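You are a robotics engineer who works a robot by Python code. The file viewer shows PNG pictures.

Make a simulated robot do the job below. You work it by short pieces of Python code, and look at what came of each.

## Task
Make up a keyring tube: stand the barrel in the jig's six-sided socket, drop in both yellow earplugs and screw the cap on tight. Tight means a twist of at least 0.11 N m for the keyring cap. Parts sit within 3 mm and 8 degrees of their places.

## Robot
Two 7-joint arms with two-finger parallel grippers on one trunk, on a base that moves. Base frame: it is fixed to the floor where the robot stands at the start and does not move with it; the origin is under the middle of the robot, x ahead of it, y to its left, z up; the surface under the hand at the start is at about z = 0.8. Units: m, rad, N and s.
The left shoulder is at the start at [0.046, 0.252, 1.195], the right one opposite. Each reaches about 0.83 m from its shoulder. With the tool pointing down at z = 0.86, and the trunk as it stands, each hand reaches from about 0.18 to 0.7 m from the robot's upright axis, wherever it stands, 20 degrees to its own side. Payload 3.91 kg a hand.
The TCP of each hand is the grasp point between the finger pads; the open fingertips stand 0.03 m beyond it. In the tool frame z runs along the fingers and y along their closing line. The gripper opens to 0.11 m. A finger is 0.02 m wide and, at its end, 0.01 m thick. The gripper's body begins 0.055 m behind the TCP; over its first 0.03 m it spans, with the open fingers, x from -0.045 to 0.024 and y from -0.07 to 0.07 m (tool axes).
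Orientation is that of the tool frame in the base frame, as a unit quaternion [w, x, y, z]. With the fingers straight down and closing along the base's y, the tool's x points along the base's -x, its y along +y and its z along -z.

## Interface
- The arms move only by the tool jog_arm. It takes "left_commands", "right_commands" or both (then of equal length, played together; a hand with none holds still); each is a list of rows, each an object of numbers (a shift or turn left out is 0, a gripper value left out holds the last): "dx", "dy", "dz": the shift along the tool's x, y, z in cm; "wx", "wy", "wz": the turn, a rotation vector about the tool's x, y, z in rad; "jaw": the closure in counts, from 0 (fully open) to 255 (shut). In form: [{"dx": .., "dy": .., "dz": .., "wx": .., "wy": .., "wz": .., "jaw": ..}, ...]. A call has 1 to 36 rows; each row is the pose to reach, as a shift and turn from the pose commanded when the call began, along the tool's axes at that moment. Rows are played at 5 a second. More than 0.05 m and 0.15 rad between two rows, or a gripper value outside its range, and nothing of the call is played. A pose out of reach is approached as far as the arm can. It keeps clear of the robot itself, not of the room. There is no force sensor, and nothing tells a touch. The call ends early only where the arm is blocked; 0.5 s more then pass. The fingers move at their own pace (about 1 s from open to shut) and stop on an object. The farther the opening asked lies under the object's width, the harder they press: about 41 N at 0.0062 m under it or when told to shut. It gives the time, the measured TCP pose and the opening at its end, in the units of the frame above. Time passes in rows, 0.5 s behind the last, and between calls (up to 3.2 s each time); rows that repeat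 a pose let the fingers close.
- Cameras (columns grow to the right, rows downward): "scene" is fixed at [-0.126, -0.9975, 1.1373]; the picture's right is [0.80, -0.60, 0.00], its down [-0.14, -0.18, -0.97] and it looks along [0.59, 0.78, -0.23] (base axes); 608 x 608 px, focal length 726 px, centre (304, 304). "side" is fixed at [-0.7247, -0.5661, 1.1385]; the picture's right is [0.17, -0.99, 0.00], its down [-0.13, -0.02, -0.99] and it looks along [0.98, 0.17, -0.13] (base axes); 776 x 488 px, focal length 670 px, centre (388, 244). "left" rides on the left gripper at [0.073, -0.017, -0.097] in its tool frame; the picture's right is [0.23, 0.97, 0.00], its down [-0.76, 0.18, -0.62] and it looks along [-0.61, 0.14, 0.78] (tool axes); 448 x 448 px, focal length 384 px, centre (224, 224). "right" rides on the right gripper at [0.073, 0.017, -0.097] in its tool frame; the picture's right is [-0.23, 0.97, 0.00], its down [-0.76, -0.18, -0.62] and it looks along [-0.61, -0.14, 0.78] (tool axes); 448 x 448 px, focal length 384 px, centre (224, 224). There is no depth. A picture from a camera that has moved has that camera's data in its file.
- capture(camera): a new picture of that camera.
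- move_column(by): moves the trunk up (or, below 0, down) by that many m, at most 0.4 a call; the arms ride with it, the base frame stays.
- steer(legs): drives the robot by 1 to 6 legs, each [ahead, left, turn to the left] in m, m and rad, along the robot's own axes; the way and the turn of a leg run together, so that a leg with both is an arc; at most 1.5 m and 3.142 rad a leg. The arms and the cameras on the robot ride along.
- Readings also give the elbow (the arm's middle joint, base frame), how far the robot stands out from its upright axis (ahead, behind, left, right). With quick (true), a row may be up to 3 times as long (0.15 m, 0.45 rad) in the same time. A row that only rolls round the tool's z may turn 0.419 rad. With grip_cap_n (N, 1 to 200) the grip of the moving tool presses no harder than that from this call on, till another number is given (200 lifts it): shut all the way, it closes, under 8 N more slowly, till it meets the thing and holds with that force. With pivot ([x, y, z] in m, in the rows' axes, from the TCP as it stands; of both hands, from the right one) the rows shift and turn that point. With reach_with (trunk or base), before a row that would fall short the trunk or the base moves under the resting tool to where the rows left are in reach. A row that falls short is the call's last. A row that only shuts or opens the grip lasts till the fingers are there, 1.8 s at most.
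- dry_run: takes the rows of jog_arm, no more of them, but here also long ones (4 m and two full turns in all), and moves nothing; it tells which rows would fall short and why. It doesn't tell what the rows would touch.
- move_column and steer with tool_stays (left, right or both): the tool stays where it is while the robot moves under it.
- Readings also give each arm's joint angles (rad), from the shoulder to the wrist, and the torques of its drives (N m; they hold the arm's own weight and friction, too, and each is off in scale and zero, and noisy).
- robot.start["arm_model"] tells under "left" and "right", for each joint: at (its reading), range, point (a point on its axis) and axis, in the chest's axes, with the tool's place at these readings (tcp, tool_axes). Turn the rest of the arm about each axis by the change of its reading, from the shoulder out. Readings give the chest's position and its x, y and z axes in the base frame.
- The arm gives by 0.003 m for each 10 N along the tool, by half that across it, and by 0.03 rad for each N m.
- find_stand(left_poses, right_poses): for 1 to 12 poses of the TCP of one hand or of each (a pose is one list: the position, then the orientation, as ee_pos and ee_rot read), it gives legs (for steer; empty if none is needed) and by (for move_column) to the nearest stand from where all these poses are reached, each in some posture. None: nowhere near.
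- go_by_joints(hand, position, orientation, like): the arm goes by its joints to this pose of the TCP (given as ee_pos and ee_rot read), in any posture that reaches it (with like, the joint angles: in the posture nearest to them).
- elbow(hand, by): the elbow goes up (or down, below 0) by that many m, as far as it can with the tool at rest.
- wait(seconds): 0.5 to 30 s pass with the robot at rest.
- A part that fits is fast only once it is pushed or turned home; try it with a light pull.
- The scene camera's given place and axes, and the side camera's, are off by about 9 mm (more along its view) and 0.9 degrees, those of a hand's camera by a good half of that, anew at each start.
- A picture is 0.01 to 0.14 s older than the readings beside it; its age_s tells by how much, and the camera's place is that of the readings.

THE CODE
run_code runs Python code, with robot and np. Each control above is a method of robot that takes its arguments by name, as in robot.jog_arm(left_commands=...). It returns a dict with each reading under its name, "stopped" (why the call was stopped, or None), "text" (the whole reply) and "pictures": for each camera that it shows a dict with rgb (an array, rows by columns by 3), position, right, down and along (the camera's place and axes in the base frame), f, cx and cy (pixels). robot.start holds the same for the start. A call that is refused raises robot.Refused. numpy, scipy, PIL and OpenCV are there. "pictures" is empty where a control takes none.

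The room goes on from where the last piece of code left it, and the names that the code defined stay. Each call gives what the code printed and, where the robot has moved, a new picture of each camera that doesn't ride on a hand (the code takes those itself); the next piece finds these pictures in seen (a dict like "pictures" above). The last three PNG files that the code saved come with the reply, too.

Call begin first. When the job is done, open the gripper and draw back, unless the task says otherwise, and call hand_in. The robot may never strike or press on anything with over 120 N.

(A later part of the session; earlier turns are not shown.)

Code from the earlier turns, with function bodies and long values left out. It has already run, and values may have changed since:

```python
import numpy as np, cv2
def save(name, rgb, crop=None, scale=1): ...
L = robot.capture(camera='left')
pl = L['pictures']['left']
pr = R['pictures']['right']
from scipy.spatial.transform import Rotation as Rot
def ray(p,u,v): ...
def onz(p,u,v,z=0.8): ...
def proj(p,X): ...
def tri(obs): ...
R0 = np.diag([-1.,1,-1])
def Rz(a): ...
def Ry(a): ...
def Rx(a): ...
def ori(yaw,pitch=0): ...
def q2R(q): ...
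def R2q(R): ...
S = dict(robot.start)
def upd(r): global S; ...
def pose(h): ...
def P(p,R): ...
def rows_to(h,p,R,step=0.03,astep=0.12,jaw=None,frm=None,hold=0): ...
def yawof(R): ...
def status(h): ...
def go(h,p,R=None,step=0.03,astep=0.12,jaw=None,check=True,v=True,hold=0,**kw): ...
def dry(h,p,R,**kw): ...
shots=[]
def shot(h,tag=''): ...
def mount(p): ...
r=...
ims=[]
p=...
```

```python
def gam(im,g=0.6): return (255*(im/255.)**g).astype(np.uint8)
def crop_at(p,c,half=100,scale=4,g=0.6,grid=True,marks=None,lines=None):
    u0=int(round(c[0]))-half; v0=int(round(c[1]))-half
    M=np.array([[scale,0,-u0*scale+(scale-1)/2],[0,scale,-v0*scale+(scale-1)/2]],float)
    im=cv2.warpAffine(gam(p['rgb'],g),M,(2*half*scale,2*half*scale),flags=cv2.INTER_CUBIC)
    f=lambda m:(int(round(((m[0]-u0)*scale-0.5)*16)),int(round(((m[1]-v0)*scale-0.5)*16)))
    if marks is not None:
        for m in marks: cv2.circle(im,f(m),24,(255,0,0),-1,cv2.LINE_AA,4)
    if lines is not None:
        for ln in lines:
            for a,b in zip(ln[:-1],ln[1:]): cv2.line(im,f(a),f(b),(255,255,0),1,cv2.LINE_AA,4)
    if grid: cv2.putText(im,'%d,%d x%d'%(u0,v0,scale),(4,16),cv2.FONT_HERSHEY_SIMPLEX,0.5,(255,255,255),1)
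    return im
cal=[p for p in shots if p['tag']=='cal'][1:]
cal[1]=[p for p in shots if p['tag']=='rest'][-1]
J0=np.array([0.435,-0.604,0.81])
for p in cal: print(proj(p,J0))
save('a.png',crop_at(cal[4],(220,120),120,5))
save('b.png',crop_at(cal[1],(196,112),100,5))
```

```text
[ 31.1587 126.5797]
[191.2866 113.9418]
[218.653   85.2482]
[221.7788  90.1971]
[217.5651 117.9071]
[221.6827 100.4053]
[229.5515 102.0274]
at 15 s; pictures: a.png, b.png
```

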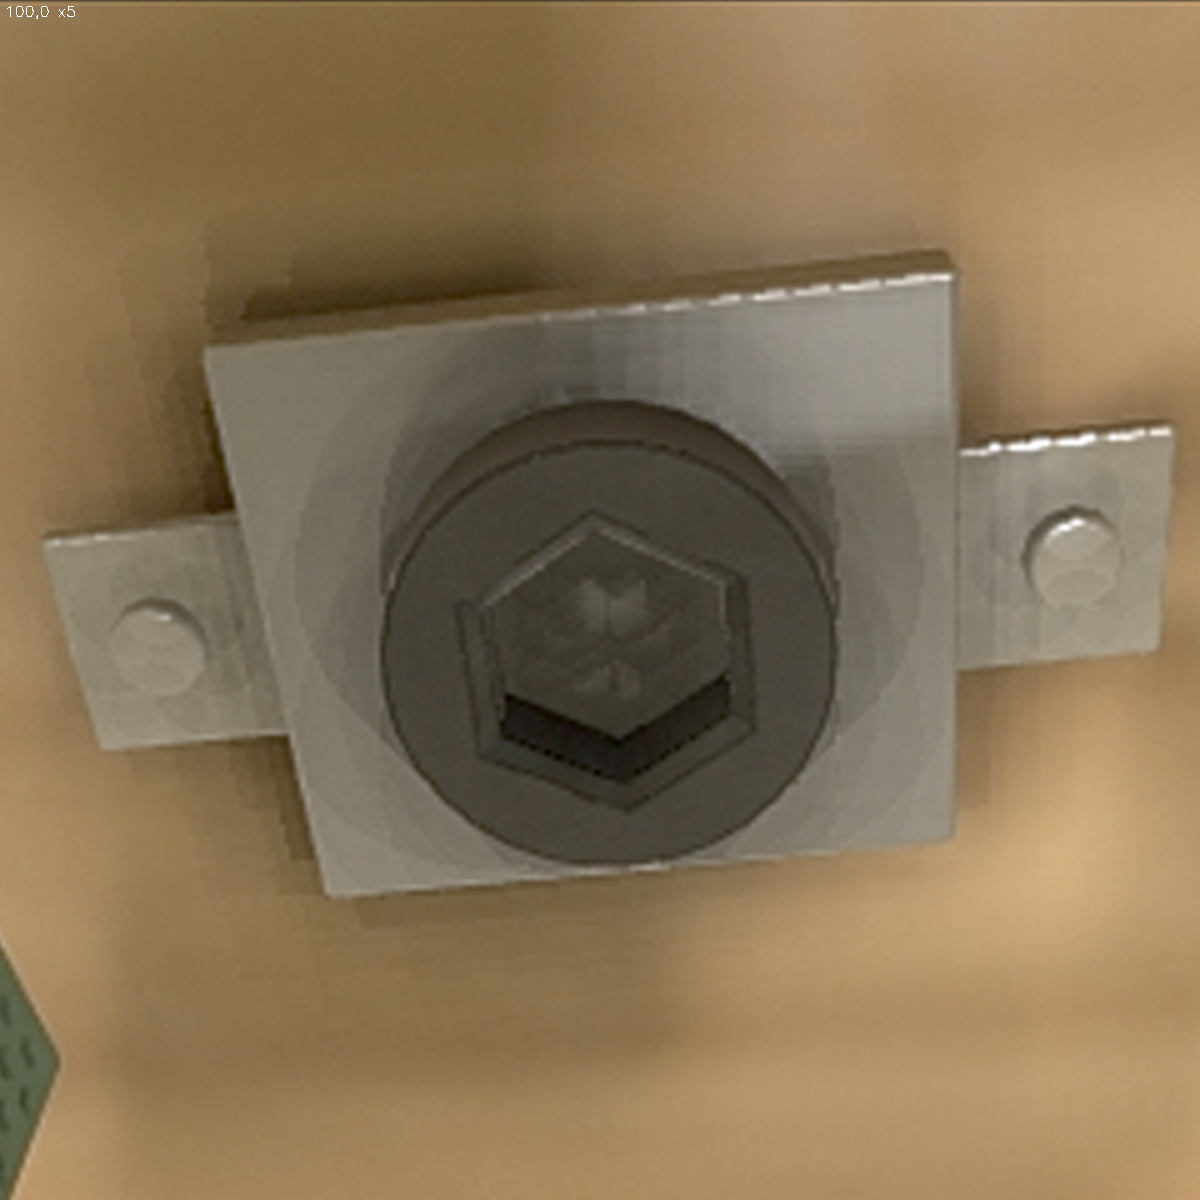

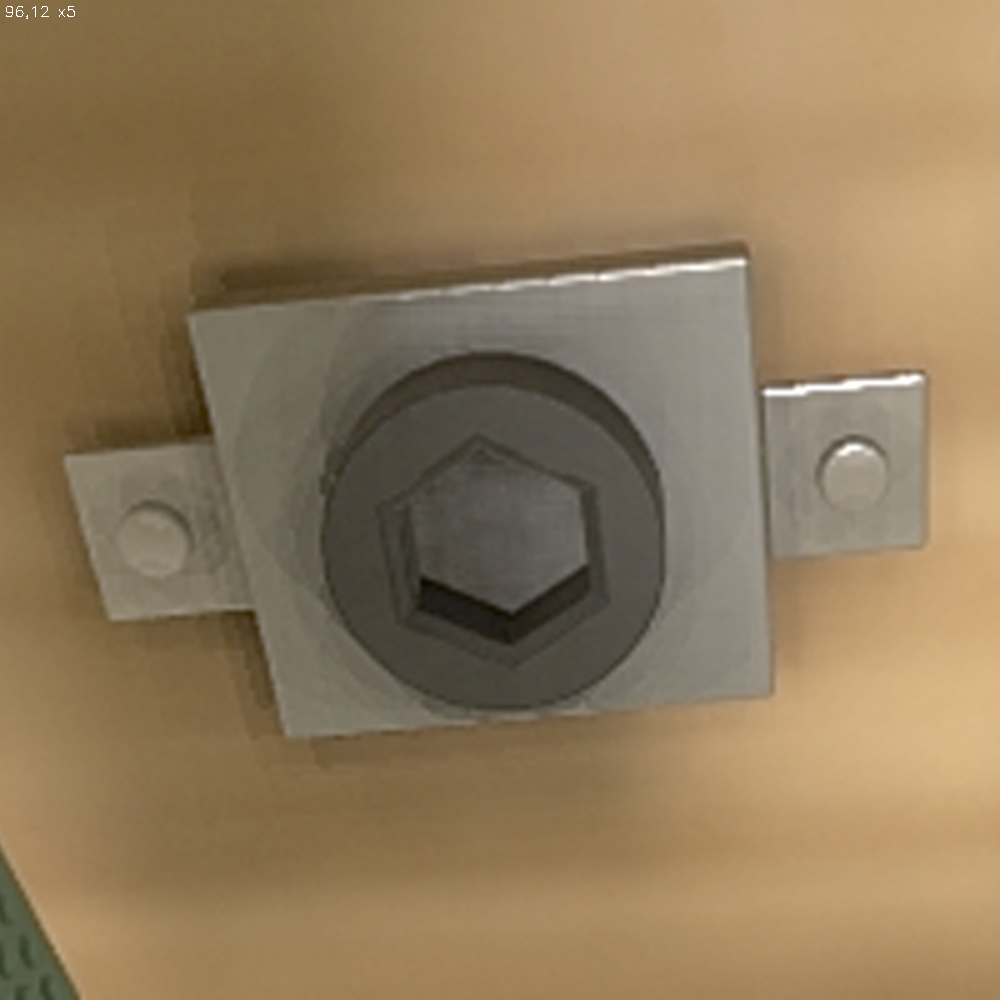

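```python
from scipy.optimize import least_squares
from scipy.ndimage import map_coordinates, gaussian_filter
def camR(p):
    M=np.array([p['right'],p['down'],p['along']]).T
    U,_,Vt=np.linalg.svd(M); return U@Vt
# nominal mounts
NOM={'right':(np.mean([mount(p) for p in cal],0), Rot.from_matrix([p['tR'].T@camR(p) for p in cal]).mean().as_matrix())}
print(NOM)
def corr(p,m,src='cam'):
    # corrected camera: m = (t in cam frame [m], rotvec in cam frame)
    if src=='cam': o=np.array(p['position']); Rc=camR(p)
    else:
        t,Rm=NOM[p['h']]; o=p['tp']+p['tR']@t; Rc=p['tR']@Rm
    o=o+Rc@m[:3]; Rc=Rc@Rot.from_rotvec(m[3:6]).as_matrix()
    q=dict(p); q.update(position=o,right=Rc[:,0],down=Rc[:,1],along=Rc[:,2]); return q
def projN(p,X):
    d=np.atleast_2d(X)-p['position']; z=d@p['along']
    return np.stack([p['cx']+p['f']*(d@p['right'])/z, p['cy']+p['f']*(d@p['down'])/z],-1)
def jl(j,L):
    L=np.atleast_2d(L); c,s=np.cos(j[2]),np.sin(j[2])
    return np.stack([j[0]+c*L[:,0]-s*L[:,1], j[1]+s*L[:,0]+c*L[:,1], L[:,2]],-1)
# j: x,y,yaw, zp,a,b, zt,w,e, zr,r,hexR
def jpt(j,k):
    if k[0]=='p': return jl(j,[k[1]*j[5],k[2]*j[4],j[3]])[0]
    if k[0]=='t': return jl(j,[k[1]*j[7],k[2]*j[8],j[6]])[0]
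    if k[0]=='h': a=np.radians(k[1]); return jl(j,[j[11]*np.cos(a),j[11]*np.sin(a),j[9]])[0]
obs=[]
def add(i,d,o=(0,0),s=1):
    for k,v in d.items(): obs.append((i,k,np.array(o)+np.array(v)/s))
add(4,{('p',-1,-1):(205,350),('p',-1,1):(957,275),('p',1,1):(953,838),('p',1,-1):(330,895),('t',-1,-1):(44,538),('t',1,-1):(104,748),('t',-1,1):(1173,428),('t',1,1):(1158,650),('h',180):(592,511),('h',120):(748,570),('h',60):(754,730),('h',0):(628,812),('h',-60):(479,755),('h',-120):(456,604)},(100,0),5)
add(1,{('p',-1,-1):(189,316),('p',-1,1):(748,259),('p',1,1):(773,692),('p',1,-1):(287,738),('t',-1,-1):(64,457),('t',1,-1):(110,620),('t',-1,1):(925,372),('t',1,1):(925,545),('h',180):(477,435),('h',120):(595,484),('h',60):(607,602),('h',0):(514,667),('h',-60):(397,616),('h',-120):(379,506)},(96,12),5)
add(2,{('p',1,-1):(142,90),('p',1,1):(236,150),('p',-1,1):(296,73),('t',1,-1):(122,37),('t',1,1):(281,145),('t',-1,1):(301,118)})
add(3,{('p',1,-1):(152,17),('p',1,1):(184,146),('p',-1,1):(279,130),('t',1,1):(220,167),('t',-1,1):(255,162)})
add(5,{('p',-1,1):(232,15),('p',1,1):(310,90),('p',1,-1):(233,173),('p',-1,-1):(155,114),('t',-1,1):(288,2),('t',1,1):(319,33),('t',1,-1):(188,176),('t',-1,-1):(161,155)})
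add(6,{('p',-1,1):(181,41),('p',1,1):(296,31),('p',1,-1):(295,152),('p',-1,-1):(199,161),('t',-1,-1):(231,184),('t',1,-1):(265,181)})
add(0,{('p',-1,1):(140,174),('p',1,1):(189,316),('p',1,-1):(24,331),('t',-1,1):(216,209),('t',1,1):(231,266)},s=2)
j0=np.array([0.435,-0.604,-0.14,0.808,0.035,0.03,0.802,0.011,0.055,0.82,0.02,0.014])
for src in('cam','tool'):
    def res(x):
        cs=[corr(p,x[:6],src) for p in cal]
        return np.concatenate([projN(cs[i],jpt(x[6:],k))[0]-uv for i,k,uv in obs]+[x[:3]/0.005*0.5,x[3:6]/0.009*0.5,[(x[16]-0.02)*100]])
    s=least_squares(res,np.r_[np.zeros(6),j0],x_scale=0.001)
    rr=s.fun[:2*len(obs)].reshape(-1,2)
    print(src,np.sqrt(np.mean(rr**2)),s.x)
    for i in range(7): print(i,rr[[o[0]==i for o in obs]].mean(0))
    if src=='cam': xs=s.x.copy()
```

```text
{'right': (array([ 0.0736,  0.017 , -0.0981]), array([[-0.2271, -0.7617, -0.6068],
       [ 0.9739, -0.1781, -0.141 ],
       [-0.0007, -0.623 ,  0.7823]]))}
cam 1.218584777560385 [-0.0037  0.0038 -0.0142 -0.0295 -0.0099  0.019   0.4382 -0.6076 -0.1611
  0.8203  0.0348  0.0296  0.8164  0.0115  0.0566  0.8328  0.02    0.0159]
0 [-0.0345  0.2206]
1 [-0.6011 -0.0865]
2 [0.1893 0.6367]
3 [0.6349 1.494 ]
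4 [-0.3733 -0.7769]
5 [-0.1769  0.5037]
6 [ 1.6815 -0.8396]
tool 1.3144238646602435 [-0.0069  0.0183 -0.0217  0.0016  0.0058  0.0149  0.4394 -0.6075 -0.1507
  0.83    0.035   0.0298  0.826   0.0115  0.0568  0.8427  0.02    0.0159]
0 [0.3939 0.2936]
1 [-0.9565 -0.0826]
2 [-0.704   1.4878]
3 [1.694  0.4383]
4 [-0.6014 -0.0191]
5 [ 0.9966 -2.2558]
6 [1.0918 1.1915]
at 15 s; pictures: none, as the robot has not moved
```

```python
def oriG(yaw,pitch,roll): return Rz(yaw)@Ry(-pitch)@Rx(roll)@R0
new=[]
plan=[([0.435,-0.604,0.885],-90,0,0),([0.435,-0.585,0.90],-90,-20,0),([0.425,-0.585,0.90],-45,15,0),([0.40,-0.60,0.90],-10,0,20),([0.39,-0.60,0.89],0,0,0),([0.40,-0.60,0.89],0,25,0),([0.41,-0.60,0.91],0,0,-20),([0.42,-0.60,0.90],0,-20,0),([0.42,-0.61,0.89],45,0,0),([0.435,-0.62,0.885],80,0,0),([0.41,-0.61,0.90],40,20,0),([0.42,-0.60,0.875],0,0,0)]
for pos,y,pt,ro in plan:
    R=oriG(y,pt,ro)
    t=robot.dry_run(right_commands=rows_to('right',pos,R))['text']
    if 'every row' not in t: print('skip',pos,y,pt,ro,t); continue
    go('right',pos,R,hold=2); upd(robot.wait(seconds=0.5)); p=shot('right','cal'); p['q']=S['right_joint angles']; new.append(p)
ims=[p['rgb'] for p in new]+[new[0]['rgb']*0]*(12-len(new))
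save('a.png',np.vstack([np.hstack(ims[i*4:i*4+4]) for i in range(3)]))
```

```text
right t 16.1 p [ 0.4344 -0.6046  0.8835] yaw -89.8 z-axis [-0.0014 -0.0014 -1.    ] open 0.1101 q [-0.58  2.1   0.11  1.35  2.22 -0.84  1.39] elb [0.2033, -0.5373, 1.2653]
right t 17.7 p [ 0.4355 -0.5844  0.9016] yaw -89.7 z-axis [ 0.0062  0.3412 -0.94  ] open 0.1101 q [-0.7   1.98  0.35  1.18  2.5  -1.11  1.1 ] elb [0.1876, -0.5539, 1.2341]
right t 20.6 p [ 0.4231 -0.5852  0.8988] yaw -44.9 z-axis [ 0.1781 -0.1766 -0.968 ] open 0.1101 q [-0.35  2.07 -0.07  1.68  1.66 -0.62  1.14] elb [0.1699, -0.5438, 1.2959]
right t 22.9 p [ 0.4026 -0.5999  0.9002] yaw -9.8 z-axis [ 0.0584  0.3352 -0.9403] open 0.1101 q [-0.6   1.82  0.34  1.27  2.33 -1.09 -0.26] elb [0.1343, -0.5734, 1.2246]
right t 24.7 p [ 0.3909 -0.6001  0.8902] yaw -0.2 z-axis [ 0.008  0.002 -1.   ] open 0.1101 q [-0.38  1.85  0.12  1.54  1.85 -0.96  0.  ] elb [0.134, -0.5725, 1.2499]
right t 26.6 p [ 0.4002 -0.6003  0.8896] yaw 0.2 z-axis [ 0.4237 -0.0015 -0.9058] open 0.1101 q [ 0.12  1.79 -0.48  1.7   1.69 -0.43  0.07] elb [0.0791, -0.5821, 1.2572]
right t 28.6 p [ 0.4069 -0.5999  0.9116] yaw 0.1 z-axis [-0.0016 -0.3371 -0.9415] open 0.1101 q [-0.48  2.05  0.1   1.66  1.51 -0.93  0.44] elb [0.1768, -0.5474, 1.2907]
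right t 30.7 p [ 0.4203 -0.6005  0.8987] yaw -0.1 z-axis [-0.3408 -0.0059 -0.9401] open 0.1101 q [-0.92  2.17  0.43  1.09  2.16 -1.29 -0.18] elb [0.2351, -0.5212, 1.2408]
right t 33.4 p [ 0.4209 -0.6094  0.8898] yaw 45.0 z-axis [-0.0011 -0.0026 -1.    ] open 0.1101 q [-0.75  1.9   0.47  1.36  1.89 -1.   -0.85] elb [0.161, -0.5598, 1.2386]
right t 35.7 p [ 0.4356 -0.6208  0.885 ] yaw 80.2 z-axis [-0.0013  0.0015 -1.    ] open 0.1101 q [-0.87  1.94  0.56  1.25  1.96 -1.01 -1.54] elb [0.1773, -0.5606, 1.2305]
right t 38.5 p [ 0.4087 -0.6101  0.9016] yaw 40.0 z-axis [ 0.2634  0.2259 -0.9379] open 0.1101 q [-0.68  1.63  0.58  1.41  2.01 -0.94 -1.01] elb [0.0841, -0.5834, 1.2028]
right t 41.2 p [ 0.4201 -0.5994  0.8736] yaw 0.2 z-axis [ 0.002 -0.002 -1.   ] open 0.1101 q [-0.78  1.92  0.45  1.38  1.9  -0.94 -0.04] elb [0.1685, -0.5589, 1.2363]
at 42 s; pictures: scene, side, a.png
```

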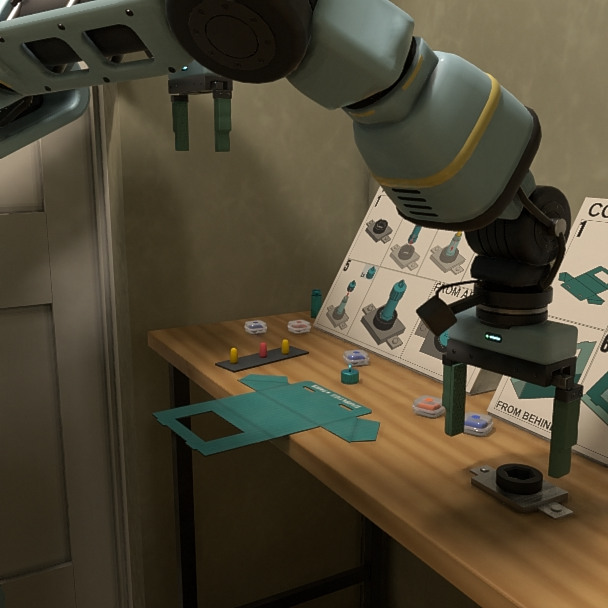

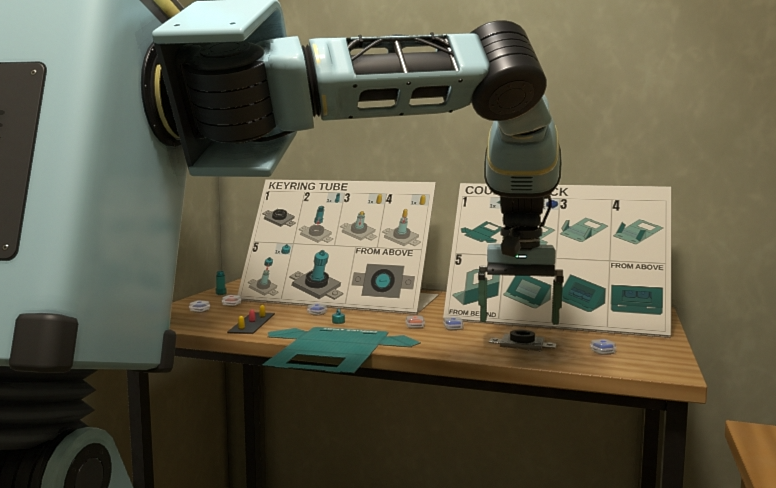

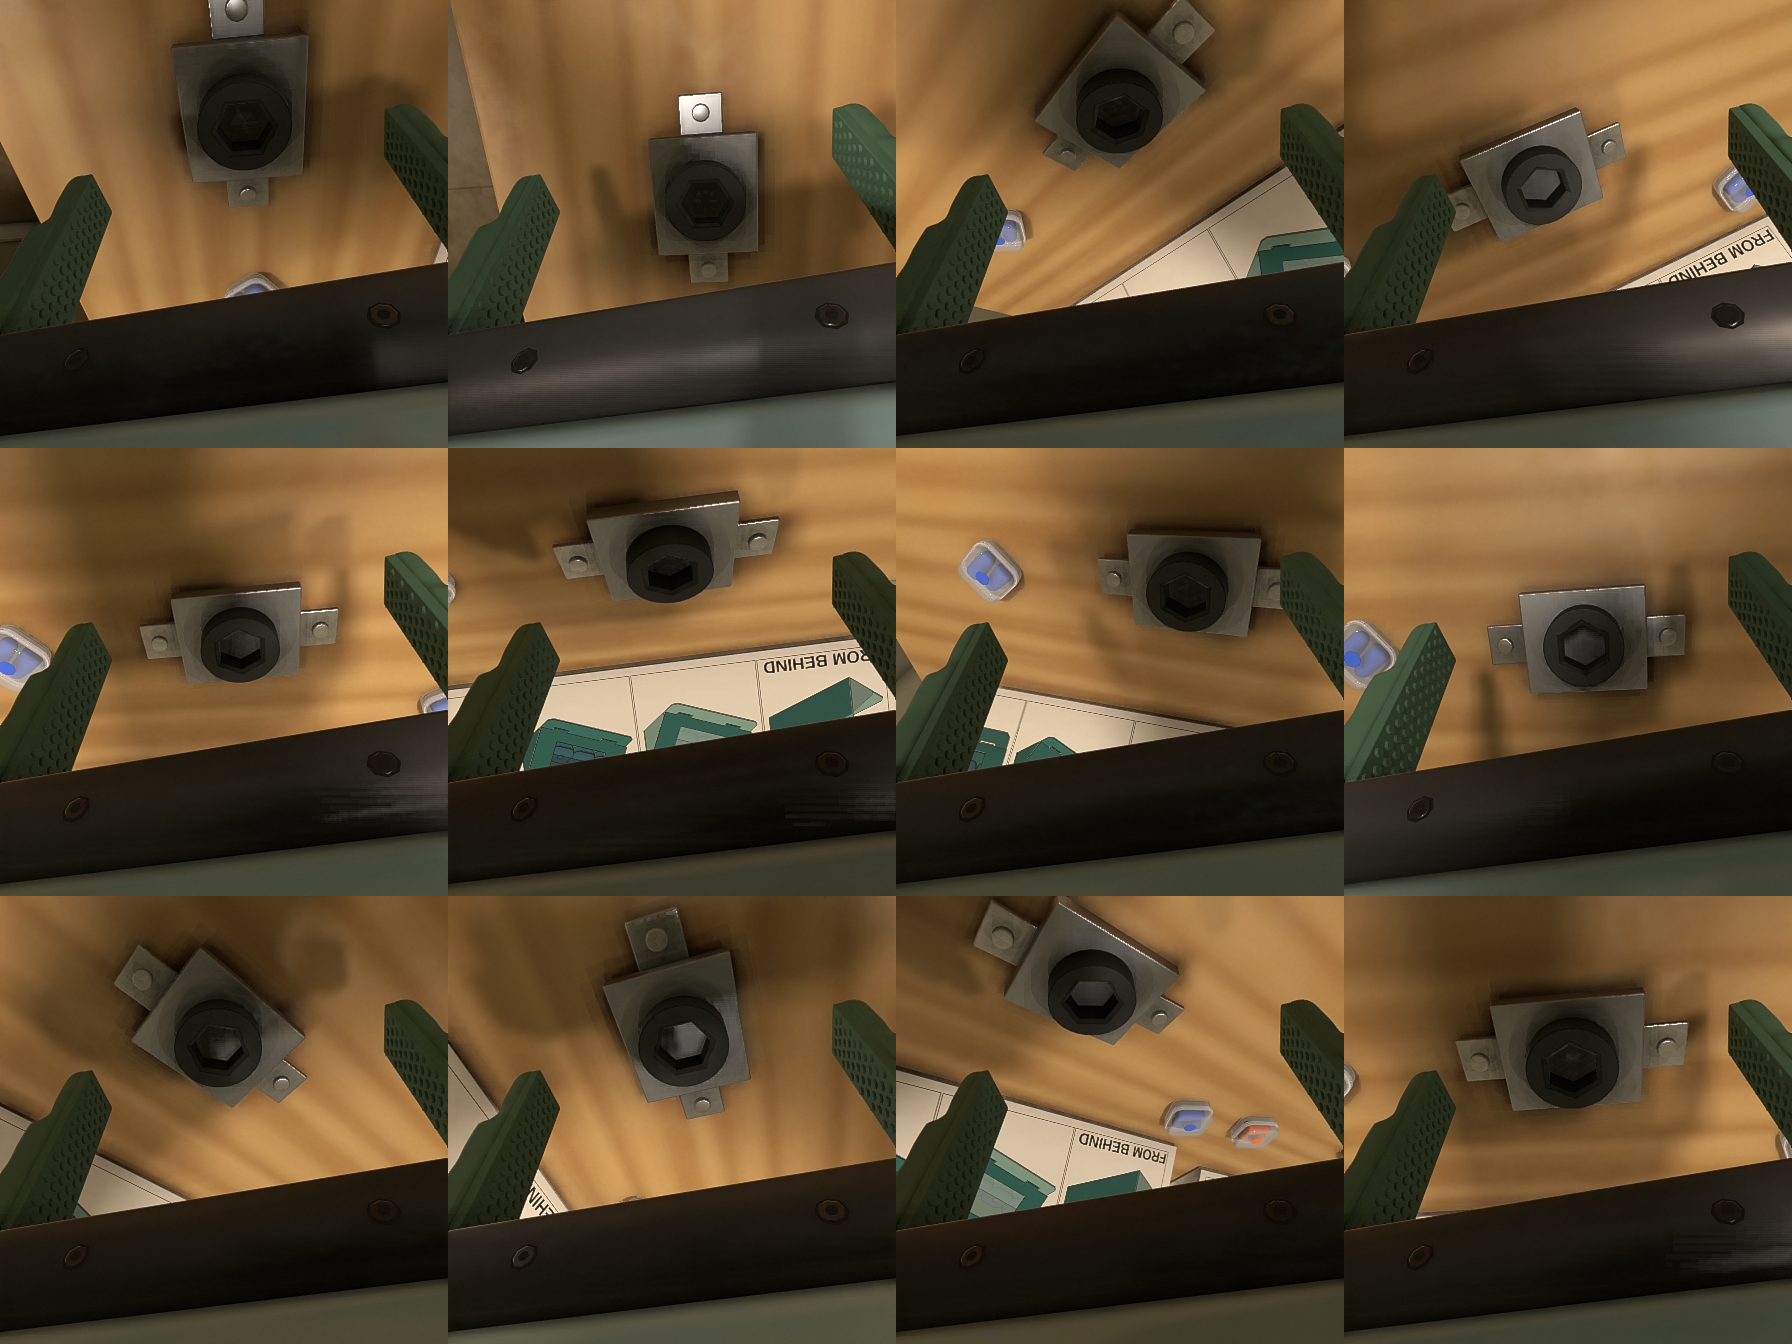

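```python
cal=cal[:7]+new
def add4(i,pts,order):
    k=i-7; o=(-(k%4)*448,-(k//4)*448)
    add(i,{('p',)+o_:pt for o_,pt in zip(order,pts)},o)
A=[(-1,1),(1,1),(1,-1),(-1,-1)]; B=[(-1,-1),(-1,1),(1,1),(1,-1)]
obs=[o for o in obs if o[0]<7]
add4(7,[(171,45),(308,34),(302,174),(193,182)],A)
add4(8,[(649,139),(758,132),(758,251),(659,255)],A)
add4(9,[(1118,14),(1204,90),(1121,167),(1036,114)],A)
add4(10,[(1460,159),(1579,111),(1603,198),(1504,241)],B)
add4(11,[(171,599),(301,588),(298,674),(187,683)],B)
add4(12,[(587,518),(739,502),(730,587),(609,599)],B)
add4(13,[(1128,534),(1260,536),(1247,637),(1133,624)],B)
add4(14,[(1520,593),(1645,586),(1646,689),(1530,693)],B)
add4(15,[(204,950),(303,1037),(232,1107),(132,1040)],B)
add4(16,[(730,951),(750,1079),(646,1102),(604,984)],B)
add4(17,[(1059,903),(1178,974),(1115,1045),(1005,998)],B)
add4(18,[(1490,1007),(1644,994),(1641,1101),(1513,1111)],B)
NOM={'right':(np.mean([mount(p) for p in cal],0), Rot.from_matrix([p['tR'].T@camR(p) for p in cal]).mean().as_matrix())}
print(NOM['right'][0], np.std([mount(p) for p in cal],0), np.std([Rot.from_matrix(NOM['right'][1].T@p['tR'].T@camR(p)).as_rotvec() for p in cal],0))
for src in('tool','cam'):
    def res(x):
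        cs=[corr(p,x[:6],src) for p in cal]
        return np.concatenate([projN(cs[i],jpt(x[6:],k))[0]-uv for i,k,uv in obs]+[x[:3]/0.005*1.5,x[3:6]/0.009*1.5,[(x[16]-0.02)*100]])
    s=least_squares(res,np.r_[np.zeros(6),j0],x_scale=0.001)
    rr=s.fun[:2*len(obs)].reshape(-1,2)
    print(src,np.sqrt(np.mean(rr**2)),s.x)
    print(np.array([rr[[o[0]==i for o in obs]].mean(0) for i in range(len(cal))]).T.round(1))
    xs=s.x.copy()
```

```text
[ 0.0735  0.0172 -0.0985] [0.001  0.0009 0.0009] [0.0014 0.0015 0.0014]
tool 1.6285794513537104 [-0.004   0.0034 -0.0012  0.0034 -0.0043  0.0108  0.4393 -0.6068 -0.1526
  0.8075  0.0344  0.0295  0.8036  0.0113  0.0561  0.8201  0.02    0.0157]
[[ 0.3 -0.7 -0.6  1.5 -1.4  0.5 -0.   0.9  0.8  2.6 -1.9  0.7  2.  -0.6
   0.8 -0.8  1.2 -0.3 -0.7]
 [ 0.3 -0.2  1.9  1.4  0.  -3.2  0.6 -0.1 -0.5  4.2  0.3 -1.1 -1.8  0.9
   0.2 -0.6  1.  -0.7 -0.7]]
cam 1.4894067368901303 [-0.0043 -0.0002 -0.0034 -0.0122 -0.0046  0.01    0.4382 -0.6074 -0.1527
  0.8076  0.0346  0.0297  0.8036  0.0114  0.0565  0.8212  0.02    0.0157]
[[-0.6 -0.6  0.6  1.1 -0.1 -0.2  1.6  0.4  0.8 -0.2  0.  -0.8 -0.1  1.8
   0.4 -1.3 -0.2 -1.2 -1. ]
 [ 0.2  0.6  1.1  2.  -1.7  0.4 -0.6  1.5 -2.5  1.9 -1.8 -0.2  0.6  0.2
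   0.9  0.1  1.2 -1.2 -1.1]]
at 42 s; pictures: none, as the robot has not moved
```

```python
def avgcam(p):
    t,Rm=NOM[p['h']]
    o=(p['tp']+p['tR']@t+np.array(p['position']))/2
    Rc=Rot.from_matrix([p['tR']@Rm,camR(p)]).mean().as_matrix()
    return o,Rc
def mk(p,o,Rc):
    q=dict(p); q.update(position=o,right=Rc[:,0],down=Rc[:,1],along=Rc[:,2]); return q
def cam_of(p,m,e=None):
    # m: mount correction in camera frame; e: per-view error (world shift, world rotvec about TCP)
    if 'avg' not in p: p['avg']=avgcam(p)
    o,Rc=p['avg']
    o=o+Rc@m[:3]; Rc=Rc@Rot.from_rotvec(m[3:6]).as_matrix()
    if e is not None:
        E=Rot.from_rotvec(e[3:6]).as_matrix(); o=p['tp']+E@(o-p['tp'])+e[:3]; Rc=E@Rc
    return mk(p,o,Rc)
def jig_samples(j,sel='ptrh'):
    Ps=[];Ts=[];K=[]
    def seg(a,b,n,k):
        a=np.array(a);b=np.array(b)
        for t in np.linspace(0.08,0.92,n): Ps.append(a+(b-a)*t); Ts.append((b-a)/np.linalg.norm(b-a)); K.append(k)
    zp,a,b,zt,w,e,zr,r,hr=j[3:12]
    c=[(-b,-a,zp),(-b,a,zp),(b,a,zp),(b,-a,zp)]
    for i in range(4): seg(c[i],c[(i+1)%4],14,0)
    for s_ in(-1,1):
        seg((-w,s_*(a+0.004),zt),(-w,s_*e,zt),5,1); seg((w,s_*(a+0.004),zt),(w,s_*e,zt),5,1); seg((-w,s_*e,zt),(w,s_*e,zt),6,1)
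    for t in np.linspace(0,2*np.pi,48,endpoint=False): Ps.append([r*np.cos(t),r*np.sin(t),zr]); Ts.append([-np.sin(t),np.cos(t),0]); K.append(2)
    for i in range(6):
        t0,t1=np.radians(60*i),np.radians(60*i+60); seg((hr*np.cos(t0),hr*np.sin(t0),zr),(hr*np.cos(t1),hr*np.sin(t1),zr),5,3)
    Ps=np.array(Ps);Ts=np.array(Ts)
    return jl(j,Ps), jl(j,Ps+Ts*0.0005), np.array(K)
def feat(p):
    if 'feat' not in p:
        im=(p['rgb']/255.)**0.6
        p['feat']=[gaussian_filter(im[...,c],0.6) for c in range(3)]
    return p['feat']
def edge_search(p,uv,n,rng=3.0,thr=0.012):
    ts=np.arange(-rng-0.5,rng+0.51,0.25)
    pts=uv[:,None,:]+ts[None,:,None]*n[:,None,:]
    tan=np.stack([-n[:,1],n[:,0]],-1)
    val=0
    for k in(-1,0,1):
        q=pts+k*tan[:,None,:]
        val=val+np.stack([map_coordinates(f,[q[...,1]-0.5,q[...,0]-0.5],order=1,mode='nearest') for f in feat(p)],-1)/3
    g=np.linalg.norm(val[:,4:]-val[:,:-4],axis=-1); tg=ts[2:-2]
    gw=g*np.exp(-0.5*(tg/(rng*0.9))**2)
    i=gw.argmax(1); ok=(i>0)&(i<len(tg)-1)&(g[np.arange(len(i)),i]>thr)
    # centroid about the peak
    W=np.clip(g-0.6*g[np.arange(len(i)),i][:,None],0,None)*(np.abs(tg[None]-tg[i][:,None])<=1.0)
    t=(W*tg).sum(1)/(W.sum(1)+1e-9)
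    ok&=(uv[:,0]>3)&(uv[:,0]<p['rgb'].shape[1]-3)&(uv[:,1]>3)&(uv[:,1]<p['rgb'].shape[0]-3)
    return uv+t[:,None]*n, ok
def normals(c,X,X2):
    uv=projN(c,X); t=projN(c,X2)-uv; t/=np.linalg.norm(t,axis=1,keepdims=True); return uv,np.stack([t[:,1],-t[:,0]],-1)
N=len(cal)
SE=np.r_[[0.0005]*3,[0.001]*3]
def unpack(x): return x[:6],x[6:18],x[18:].reshape(-1,6)
def res0(x):
    m,j,E=unpack(x); cs=[cam_of(p,m,E[i]) for i,p in enumerate(cal)]
    return np.concatenate([(projN(cs[i],jpt(j,k))[0]-uv)/0.6 for i,k,uv in obs]+[m[:3]/0.005,m[3:]/0.009,[(j[10]-0.0235)*1000],(E/SE).ravel()])
x0=np.r_[xs,np.zeros(6*N)]; x0[16]=0.0235
s=least_squares(res0,x0,x_scale=0.001); x=s.x; m,j,E=unpack(x); print(m,j,E.std(0),np.sqrt(np.mean(s.fun[:2*len(obs)]**2))*0.6)
for it,rng in enumerate((2.5,1.5,1.25)):
    m,j,E=unpack(x); X,X2,K=jig_samples(j); D=[]
    for i,p in enumerate(cal):
        uv,n=normals(cam_of(p,m,E[i]),X,X2); q,ok=edge_search(p,uv,n,rng); D.append((q,n,ok))
    def res1(x):
        m,j,E=unpack(x); X,_,_=jig_samples(j); out=[]
        for i,p in enumerate(cal):
            q,n,ok=D[i]; d=((projN(cam_of(p,m,E[i]),X)-q)*n).sum(1)[ok]
            out.append(np.sign(d)*np.sqrt(np.log1p((d/0.4)**2))*0.6)
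        return np.concatenate(out+[m[:3]/0.005,m[3:]/0.009,(E/SE).ravel()])
    s=least_squares(res1,x,x_scale=0.001,max_nfev=15); x=s.x; m,j,E=unpack(x); print(m,j,E.std(0),sum(d[2].sum() for d in D))
print('sd',np.sqrt(np.diag(np.linalg.inv(s.jac.T@s.jac)))[:18])
MC={'right':m.copy()}; JIG=j.copy()
def true_mount(h):
    t,Rm=NOM[h]; m=MC[h]; return t+Rm@m[:3], Rm@Rot.from_rotvec(m[3:]).as_matrix()
print(true_mount('right'))
ims=[crop_at(cal[i],projN(cam_of(cal[i],m,E[i]),[j[0],j[1],j[3]])[0],100,3,marks=projN(cam_of(cal[i],m,E[i]),jig_samples(j)[0])) for i in (18,12,8,16)]
save('a.png',np.vstack([np.hstack(ims[:2]),np.hstack(ims[2:])]))
go('right',[0.42,-0.50,0.93],ori(0))
fing=[]
for jw in (100,180,220,255):
    upd(robot.jog_arm(right_commands=[{'jaw':jw}]*3)); p=shot('right','fing'); p['open']=S['right_opening']; fing.append(p); print(jw,S['right_opening'])
save('b.png',np.vstack([np.hstack([gam(p['rgb']) for p in fing[:2]]),np.hstack([gam(p['rgb']) for p in fing[2:]])]),scale=1.5)
```

```text
[-0.0044  0.0048 -0.0017  0.0088 -0.0015  0.0045] [ 0.4388 -0.6071 -0.1456  0.8082  0.0344  0.0295  0.8034  0.0114  0.0565
  0.8205  0.0235  0.0157] [0.0005 0.0006 0.0005 0.0003 0.0002 0.0006] 0.8815331241394222
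[-0.0042  0.0019 -0.002  -0.0013 -0.0041  0.0103] [ 0.4386 -0.6072 -0.1474  0.8079  0.0348  0.0299  0.803   0.0118  0.0567
  0.8194  0.0226  0.016 ] [0.0004 0.0004 0.0004 0.0002 0.0001 0.0002] 2759
[-0.0043  0.0015 -0.0022 -0.0027 -0.0034  0.0112] [ 0.4385 -0.6072 -0.1478  0.8077  0.0349  0.0299  0.8029  0.0118  0.0568
  0.8198  0.0221  0.016 ] [0.0004 0.0004 0.0004 0.0002 0.0001 0.0002] 2863
[-0.0044  0.001  -0.0023 -0.0046 -0.0032  0.0111] [ 0.4385 -0.6072 -0.1476  0.8078  0.0349  0.0299  0.8029  0.0118  0.0568
  0.8201  0.022   0.016 ] [0.0004 0.0004 0.0004 0.0002 0.0002 0.0001] 2960
sd [0.0003 0.0005 0.0007 0.0012 0.0018 0.0019 0.0002 0.0002 0.0025 0.0006
 0.0001 0.0001 0.0006 0.     0.0002 0.0006 0.0001 0.0001]
(array([ 0.0752,  0.0131, -0.101 ]), array([[-0.2375, -0.7561, -0.6098],
       [ 0.9714, -0.1877, -0.1455],
       [-0.0045, -0.6269,  0.7791]]))
right t 42.9 p [ 0.4211 -0.5002  0.929 ] yaw -0.2 z-axis [-0.002 -0.004 -1.   ] open 0.1101 q [-0.53  1.93  0.39  1.73  1.75 -1.05  0.34] elb [0.156, -0.5577, 1.27]
100 0.0667
180 0.0319
220 0.015
255 0.0
at 47 s; pictures: scene, side, a.png, b.png
```

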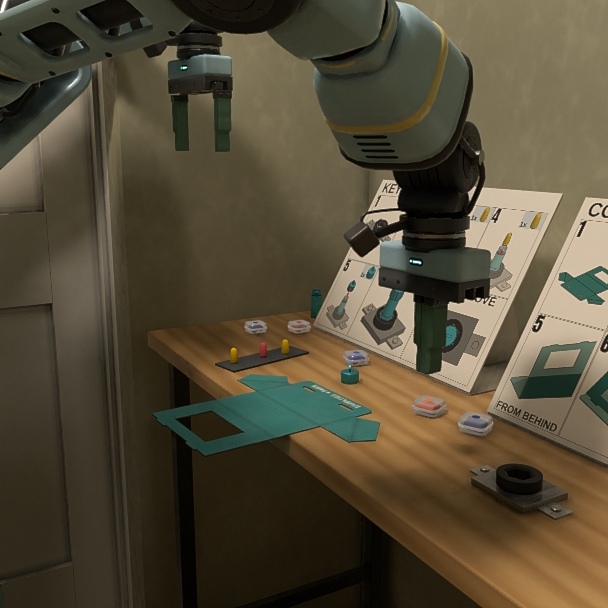

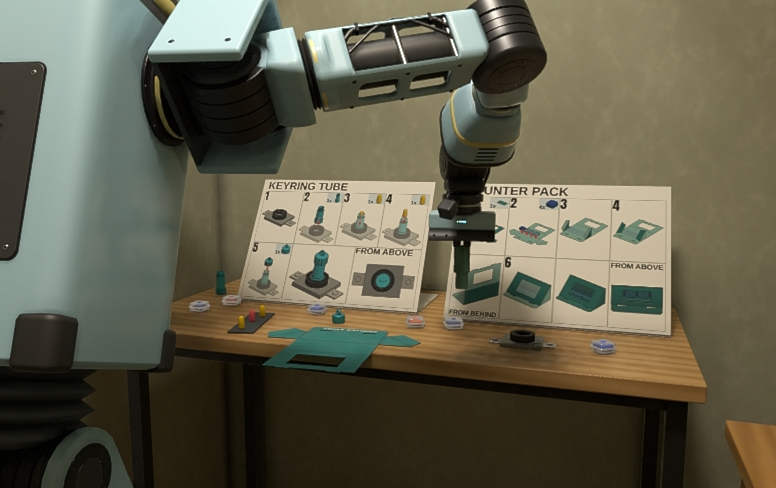

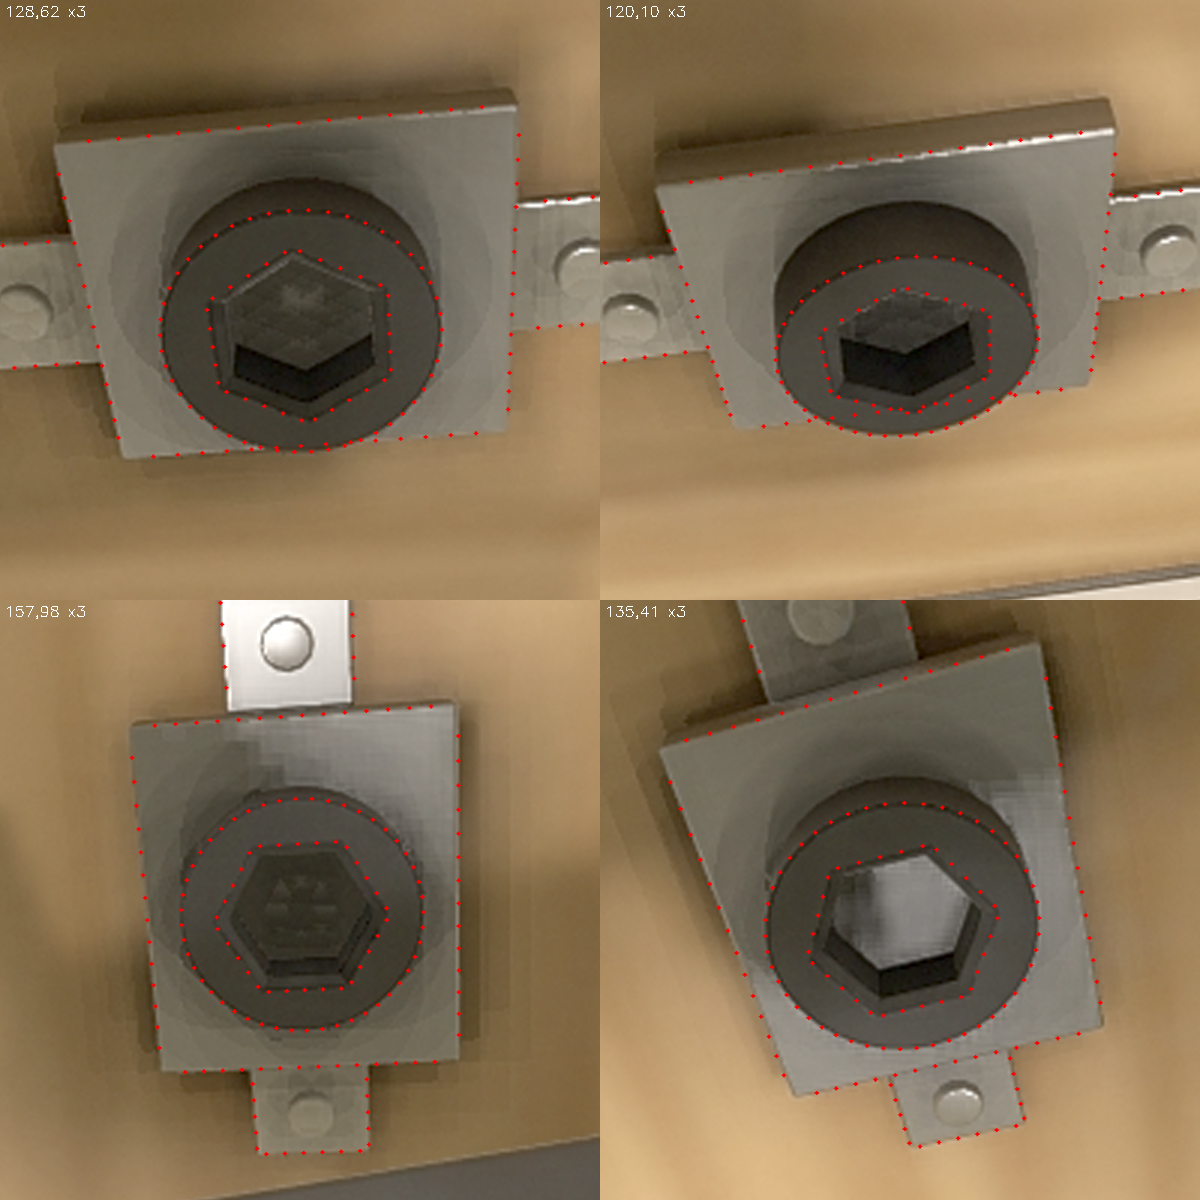

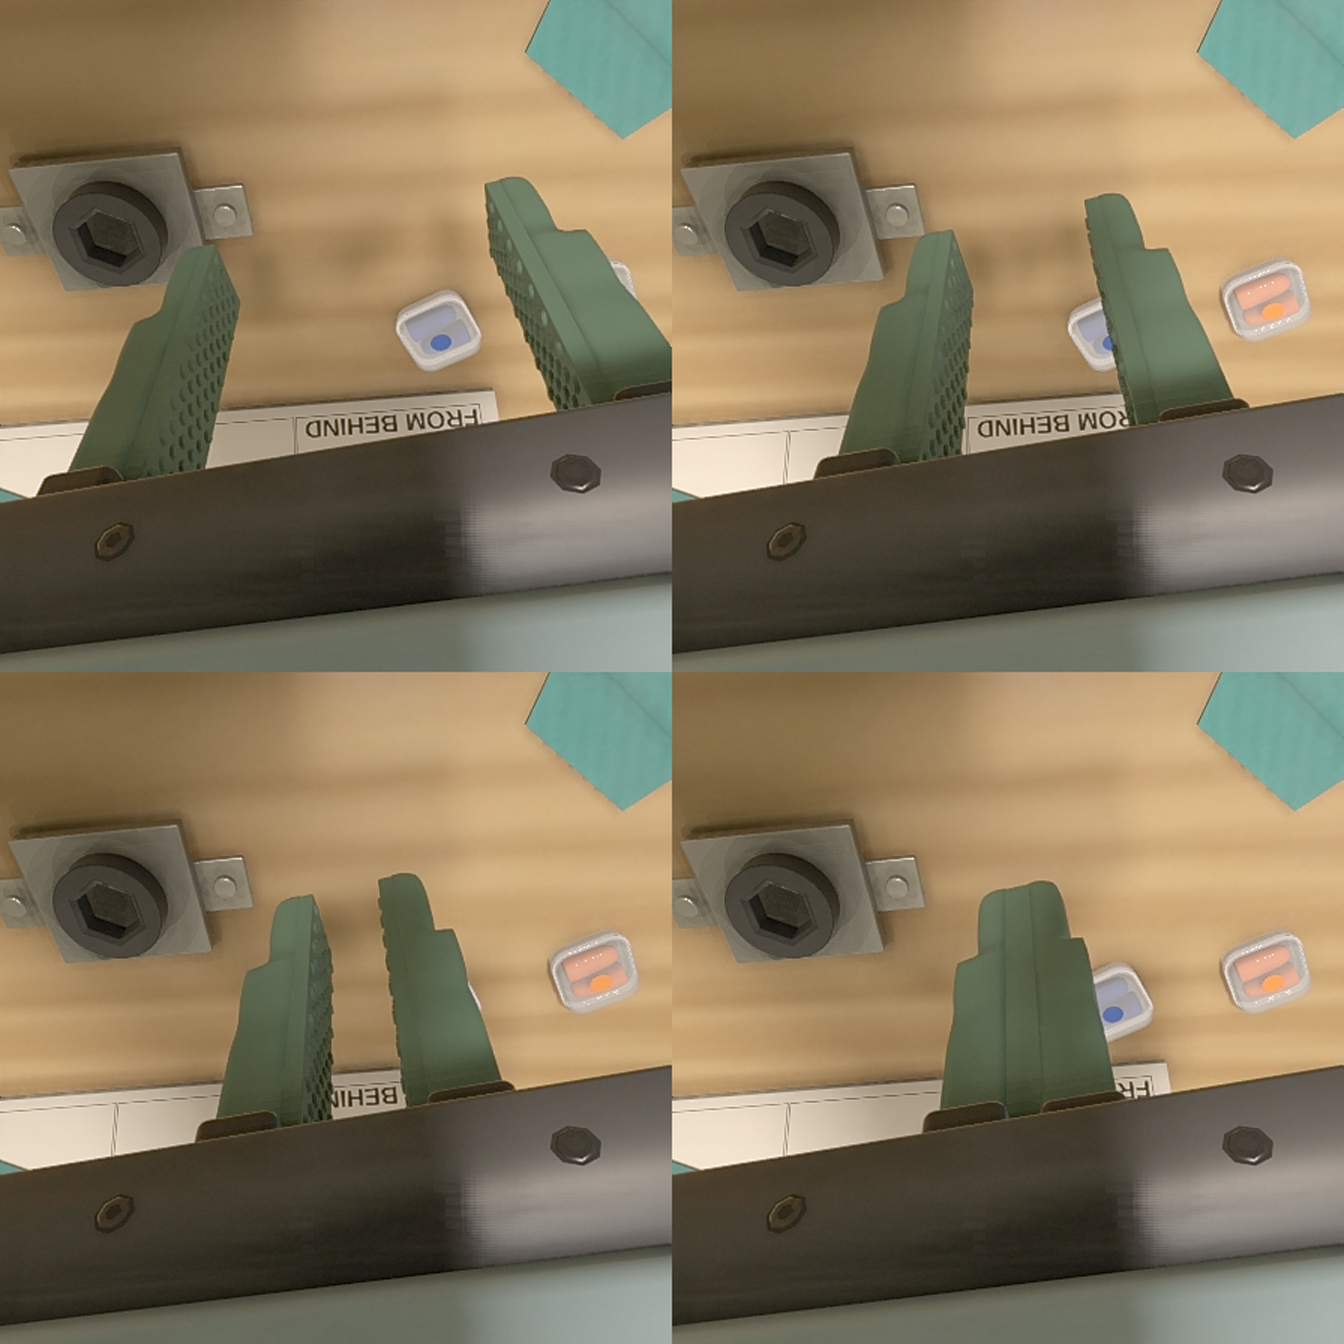

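```python
def toolcam(h):
    t,Rm=true_mount(h); return dict(position=t,right=Rm[:,0],down=Rm[:,1],along=Rm[:,2],f=383.9,cx=224.,cy=224.)
tc=toolcam('right')
for op,pts in [(0.1101,[(184/2,349/2),(223/2,424/2),(770/2,216/2),(770/2,312/2)]),(0.0667,[(216/1.5,246/1.5),(240/1.5,303/1.5),(485/1.5,184/1.5),(487/1.5,245/1.5)])]:
    print(op,[ (np.round(proj(tc,[x_,s_*op/2,0.03]),1)) for s_ in(-1,1) for x_ in(0.01,-0.01)], np.round(pts,1).tolist())
print('tips',tri([(dict(tc,position=tc['position']-[0,s_*op/2,0]),)+uv for s_,op,uv in [(-1,.1101,(92,174.5)),(1,.1101,(385,108)),(-1,.0667,(144,164)),(1,.0667,(323.3,122.7))]]))
print('tips far',tri([(dict(tc,position=tc['position']-[0,s_*op/2,0]),)+uv for s_,op,uv in [(-1,.1101,(111.5,212)),(1,.1101,(385,156)),(-1,.0667,(160,202)),(1,.0667,(324.7,163.3))]]))
def look(h,tag='',settle=0.5):
    if settle: upd(robot.wait(seconds=settle))
    p=shot(h,tag); p['open']=S[h+'_opening']; return cam_of(p,MC[h])
go('right',[0.50,-0.27,0.92],ori(0),jaw=0,hold=1); capv=[look('right')]
go('right',[0.48,-0.25,0.88],ori(0,20),hold=1); capv.append(look('right'))
go('right',[0.50,-0.27,0.90],ori(50,0),hold=1); capv.append(look('right'))
C0=np.array([0.524,-0.252,0.81])
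save('a.png',np.hstack([crop_at(c,proj(c,C0),45,6) for c in capv]))
save('b.png',np.hstack([c['rgb'] for c in capv]))
```

```text
0.1101 [array([ 94.1, 173.3]), array([114.9, 212.5]), array([381.4, 108.8]), array([380.7, 157.6])] [[92.0, 174.5], [111.5, 212.0], [385.0, 108.0], [385.0, 156.0]]
0.0667 [array([145.8, 161.7]), array([163.1, 202.5]), array([319.5, 122.7]), array([323.9, 169.3])] [[144.0, 164.0], [160.0, 202.0], [323.3, 122.7], [324.7, 163.3]]
tips (array([0.0112, 0.0005, 0.0268]), [array([-0.4,  0.2]), array([0.8, 0.8]), array([ 0.5, -1.1]), array([-1. ,  0.3])])
tips far (array([-0.0069,  0.0003,  0.0268]), [array([-0.7, -0.7]), array([-0.6, -1.5]), array([ 0.3, -1. ]), array([1. , 3.4])])
right t 49.6 p [ 0.4991 -0.2688  0.9221] yaw 0.1 z-axis [-0.002 -0.002 -1.   ] open 0.1101 q [-0.86  2.49  0.72  1.7   1.84 -0.95  0.83] elb [0.3066, -0.4385, 1.2866]
right t 51.1 p [ 0.4801 -0.25    0.879 ] yaw -0.4 z-axis [ 0.3426  0.0009 -0.9395] open 0.1101 q [-0.93  2.45  0.66  1.98  1.04 -0.76  1.54] elb [0.3069, -0.4496, 1.262]
right t 53.7 p [ 0.5007 -0.2703  0.9002] yaw 50.2 z-axis [-0.0044  0.0046 -1.    ] open 0.1101 q [-0.94  2.49  0.74  1.67  1.81 -0.92 -0.04] elb [0.3133, -0.4362, 1.2708]
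at 54 s; pictures: scene, side, a.png, b.png
```

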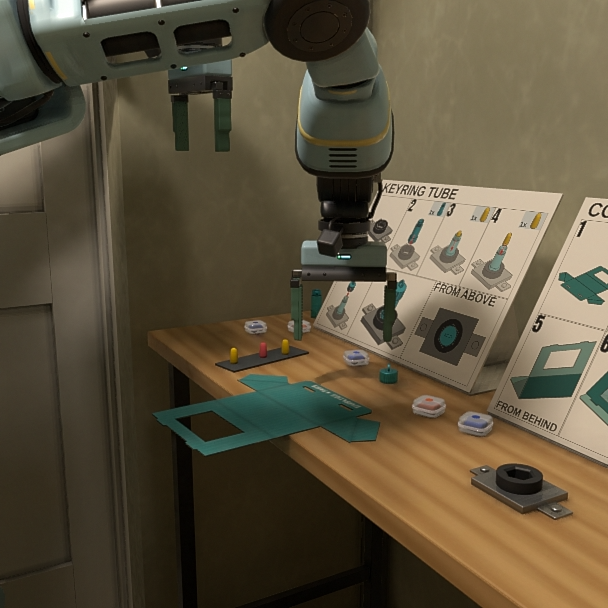

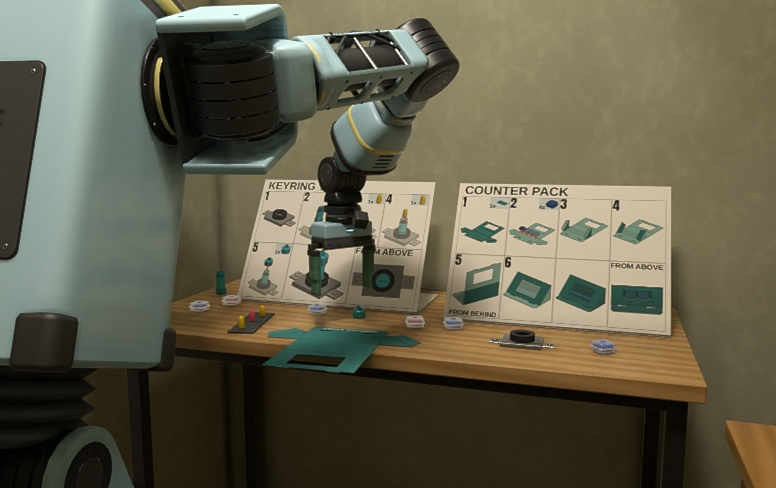

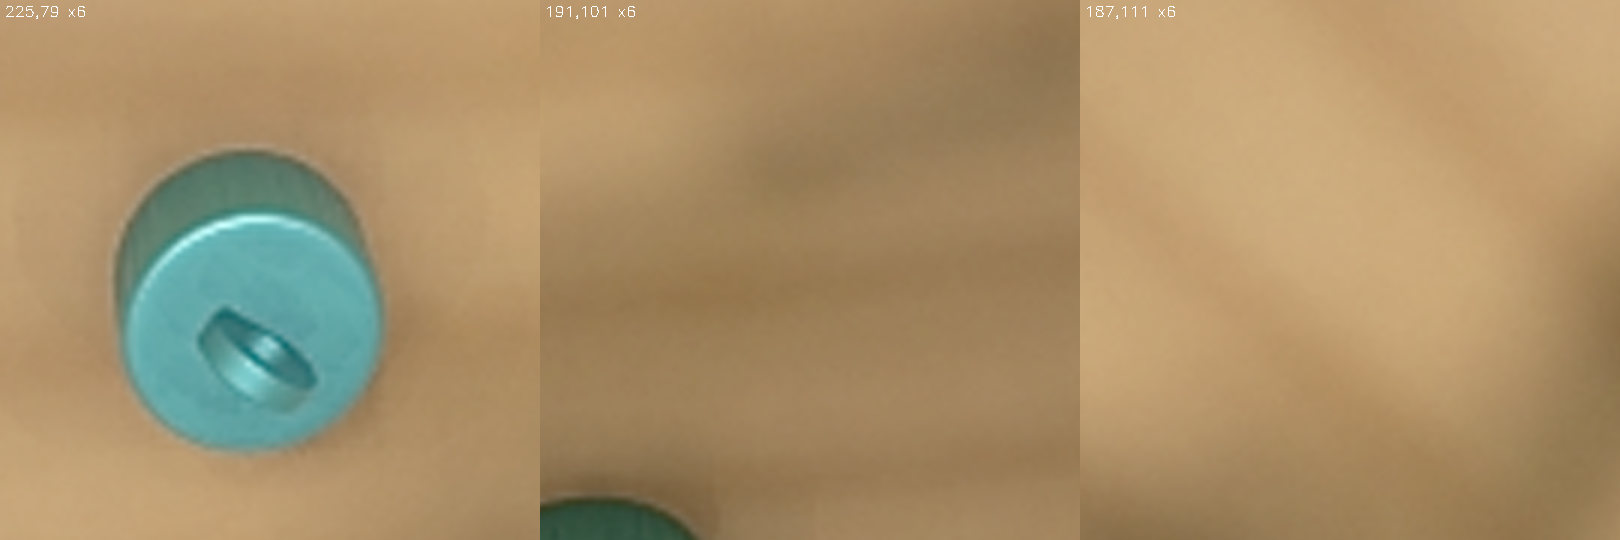

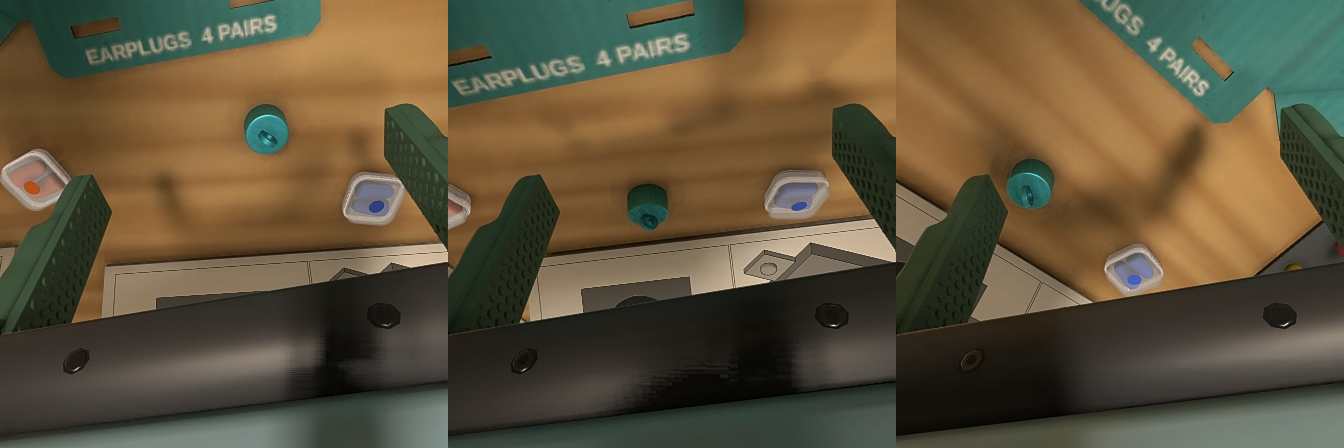

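```python
print('cap old',onz(capv[0],225+254/6,79+333/6,0.815))
print('cap new',tri([(capv[1],648-448,213),(capv[2],1029-896,189)]))
go('right',[0.44,-0.45,0.98],ori(0))
for yaw,pit in [(0,30),(0,40),(-10,35),(-10,45),(-15,40)]:
    print(yaw,pit); dry('left',[0.715,0.078,0.855],ori(yaw,pit))
```

```text
cap old [ 0.5278 -0.2545  0.815 ]
cap new (array([ 0.5751, -0.2866,  0.8119]), [array([-0., -0.]), array([0., 0.])])
right t 56.2 p [ 0.4395 -0.4496  0.982 ] yaw -0.0 z-axis [-0.006 -0.006 -1.   ] open 0.1101 q [-0.54  2.01  0.53  1.78  1.78 -1.16  0.46] elb [0.1731, -0.5478, 1.2905]
0 30
every row is in reach
0 40
every row is in reach
-10 35
every row is in reach
-10 45
every row is in reach
-15 40
every row is in reach
at 56 s; pictures: scene, side
```

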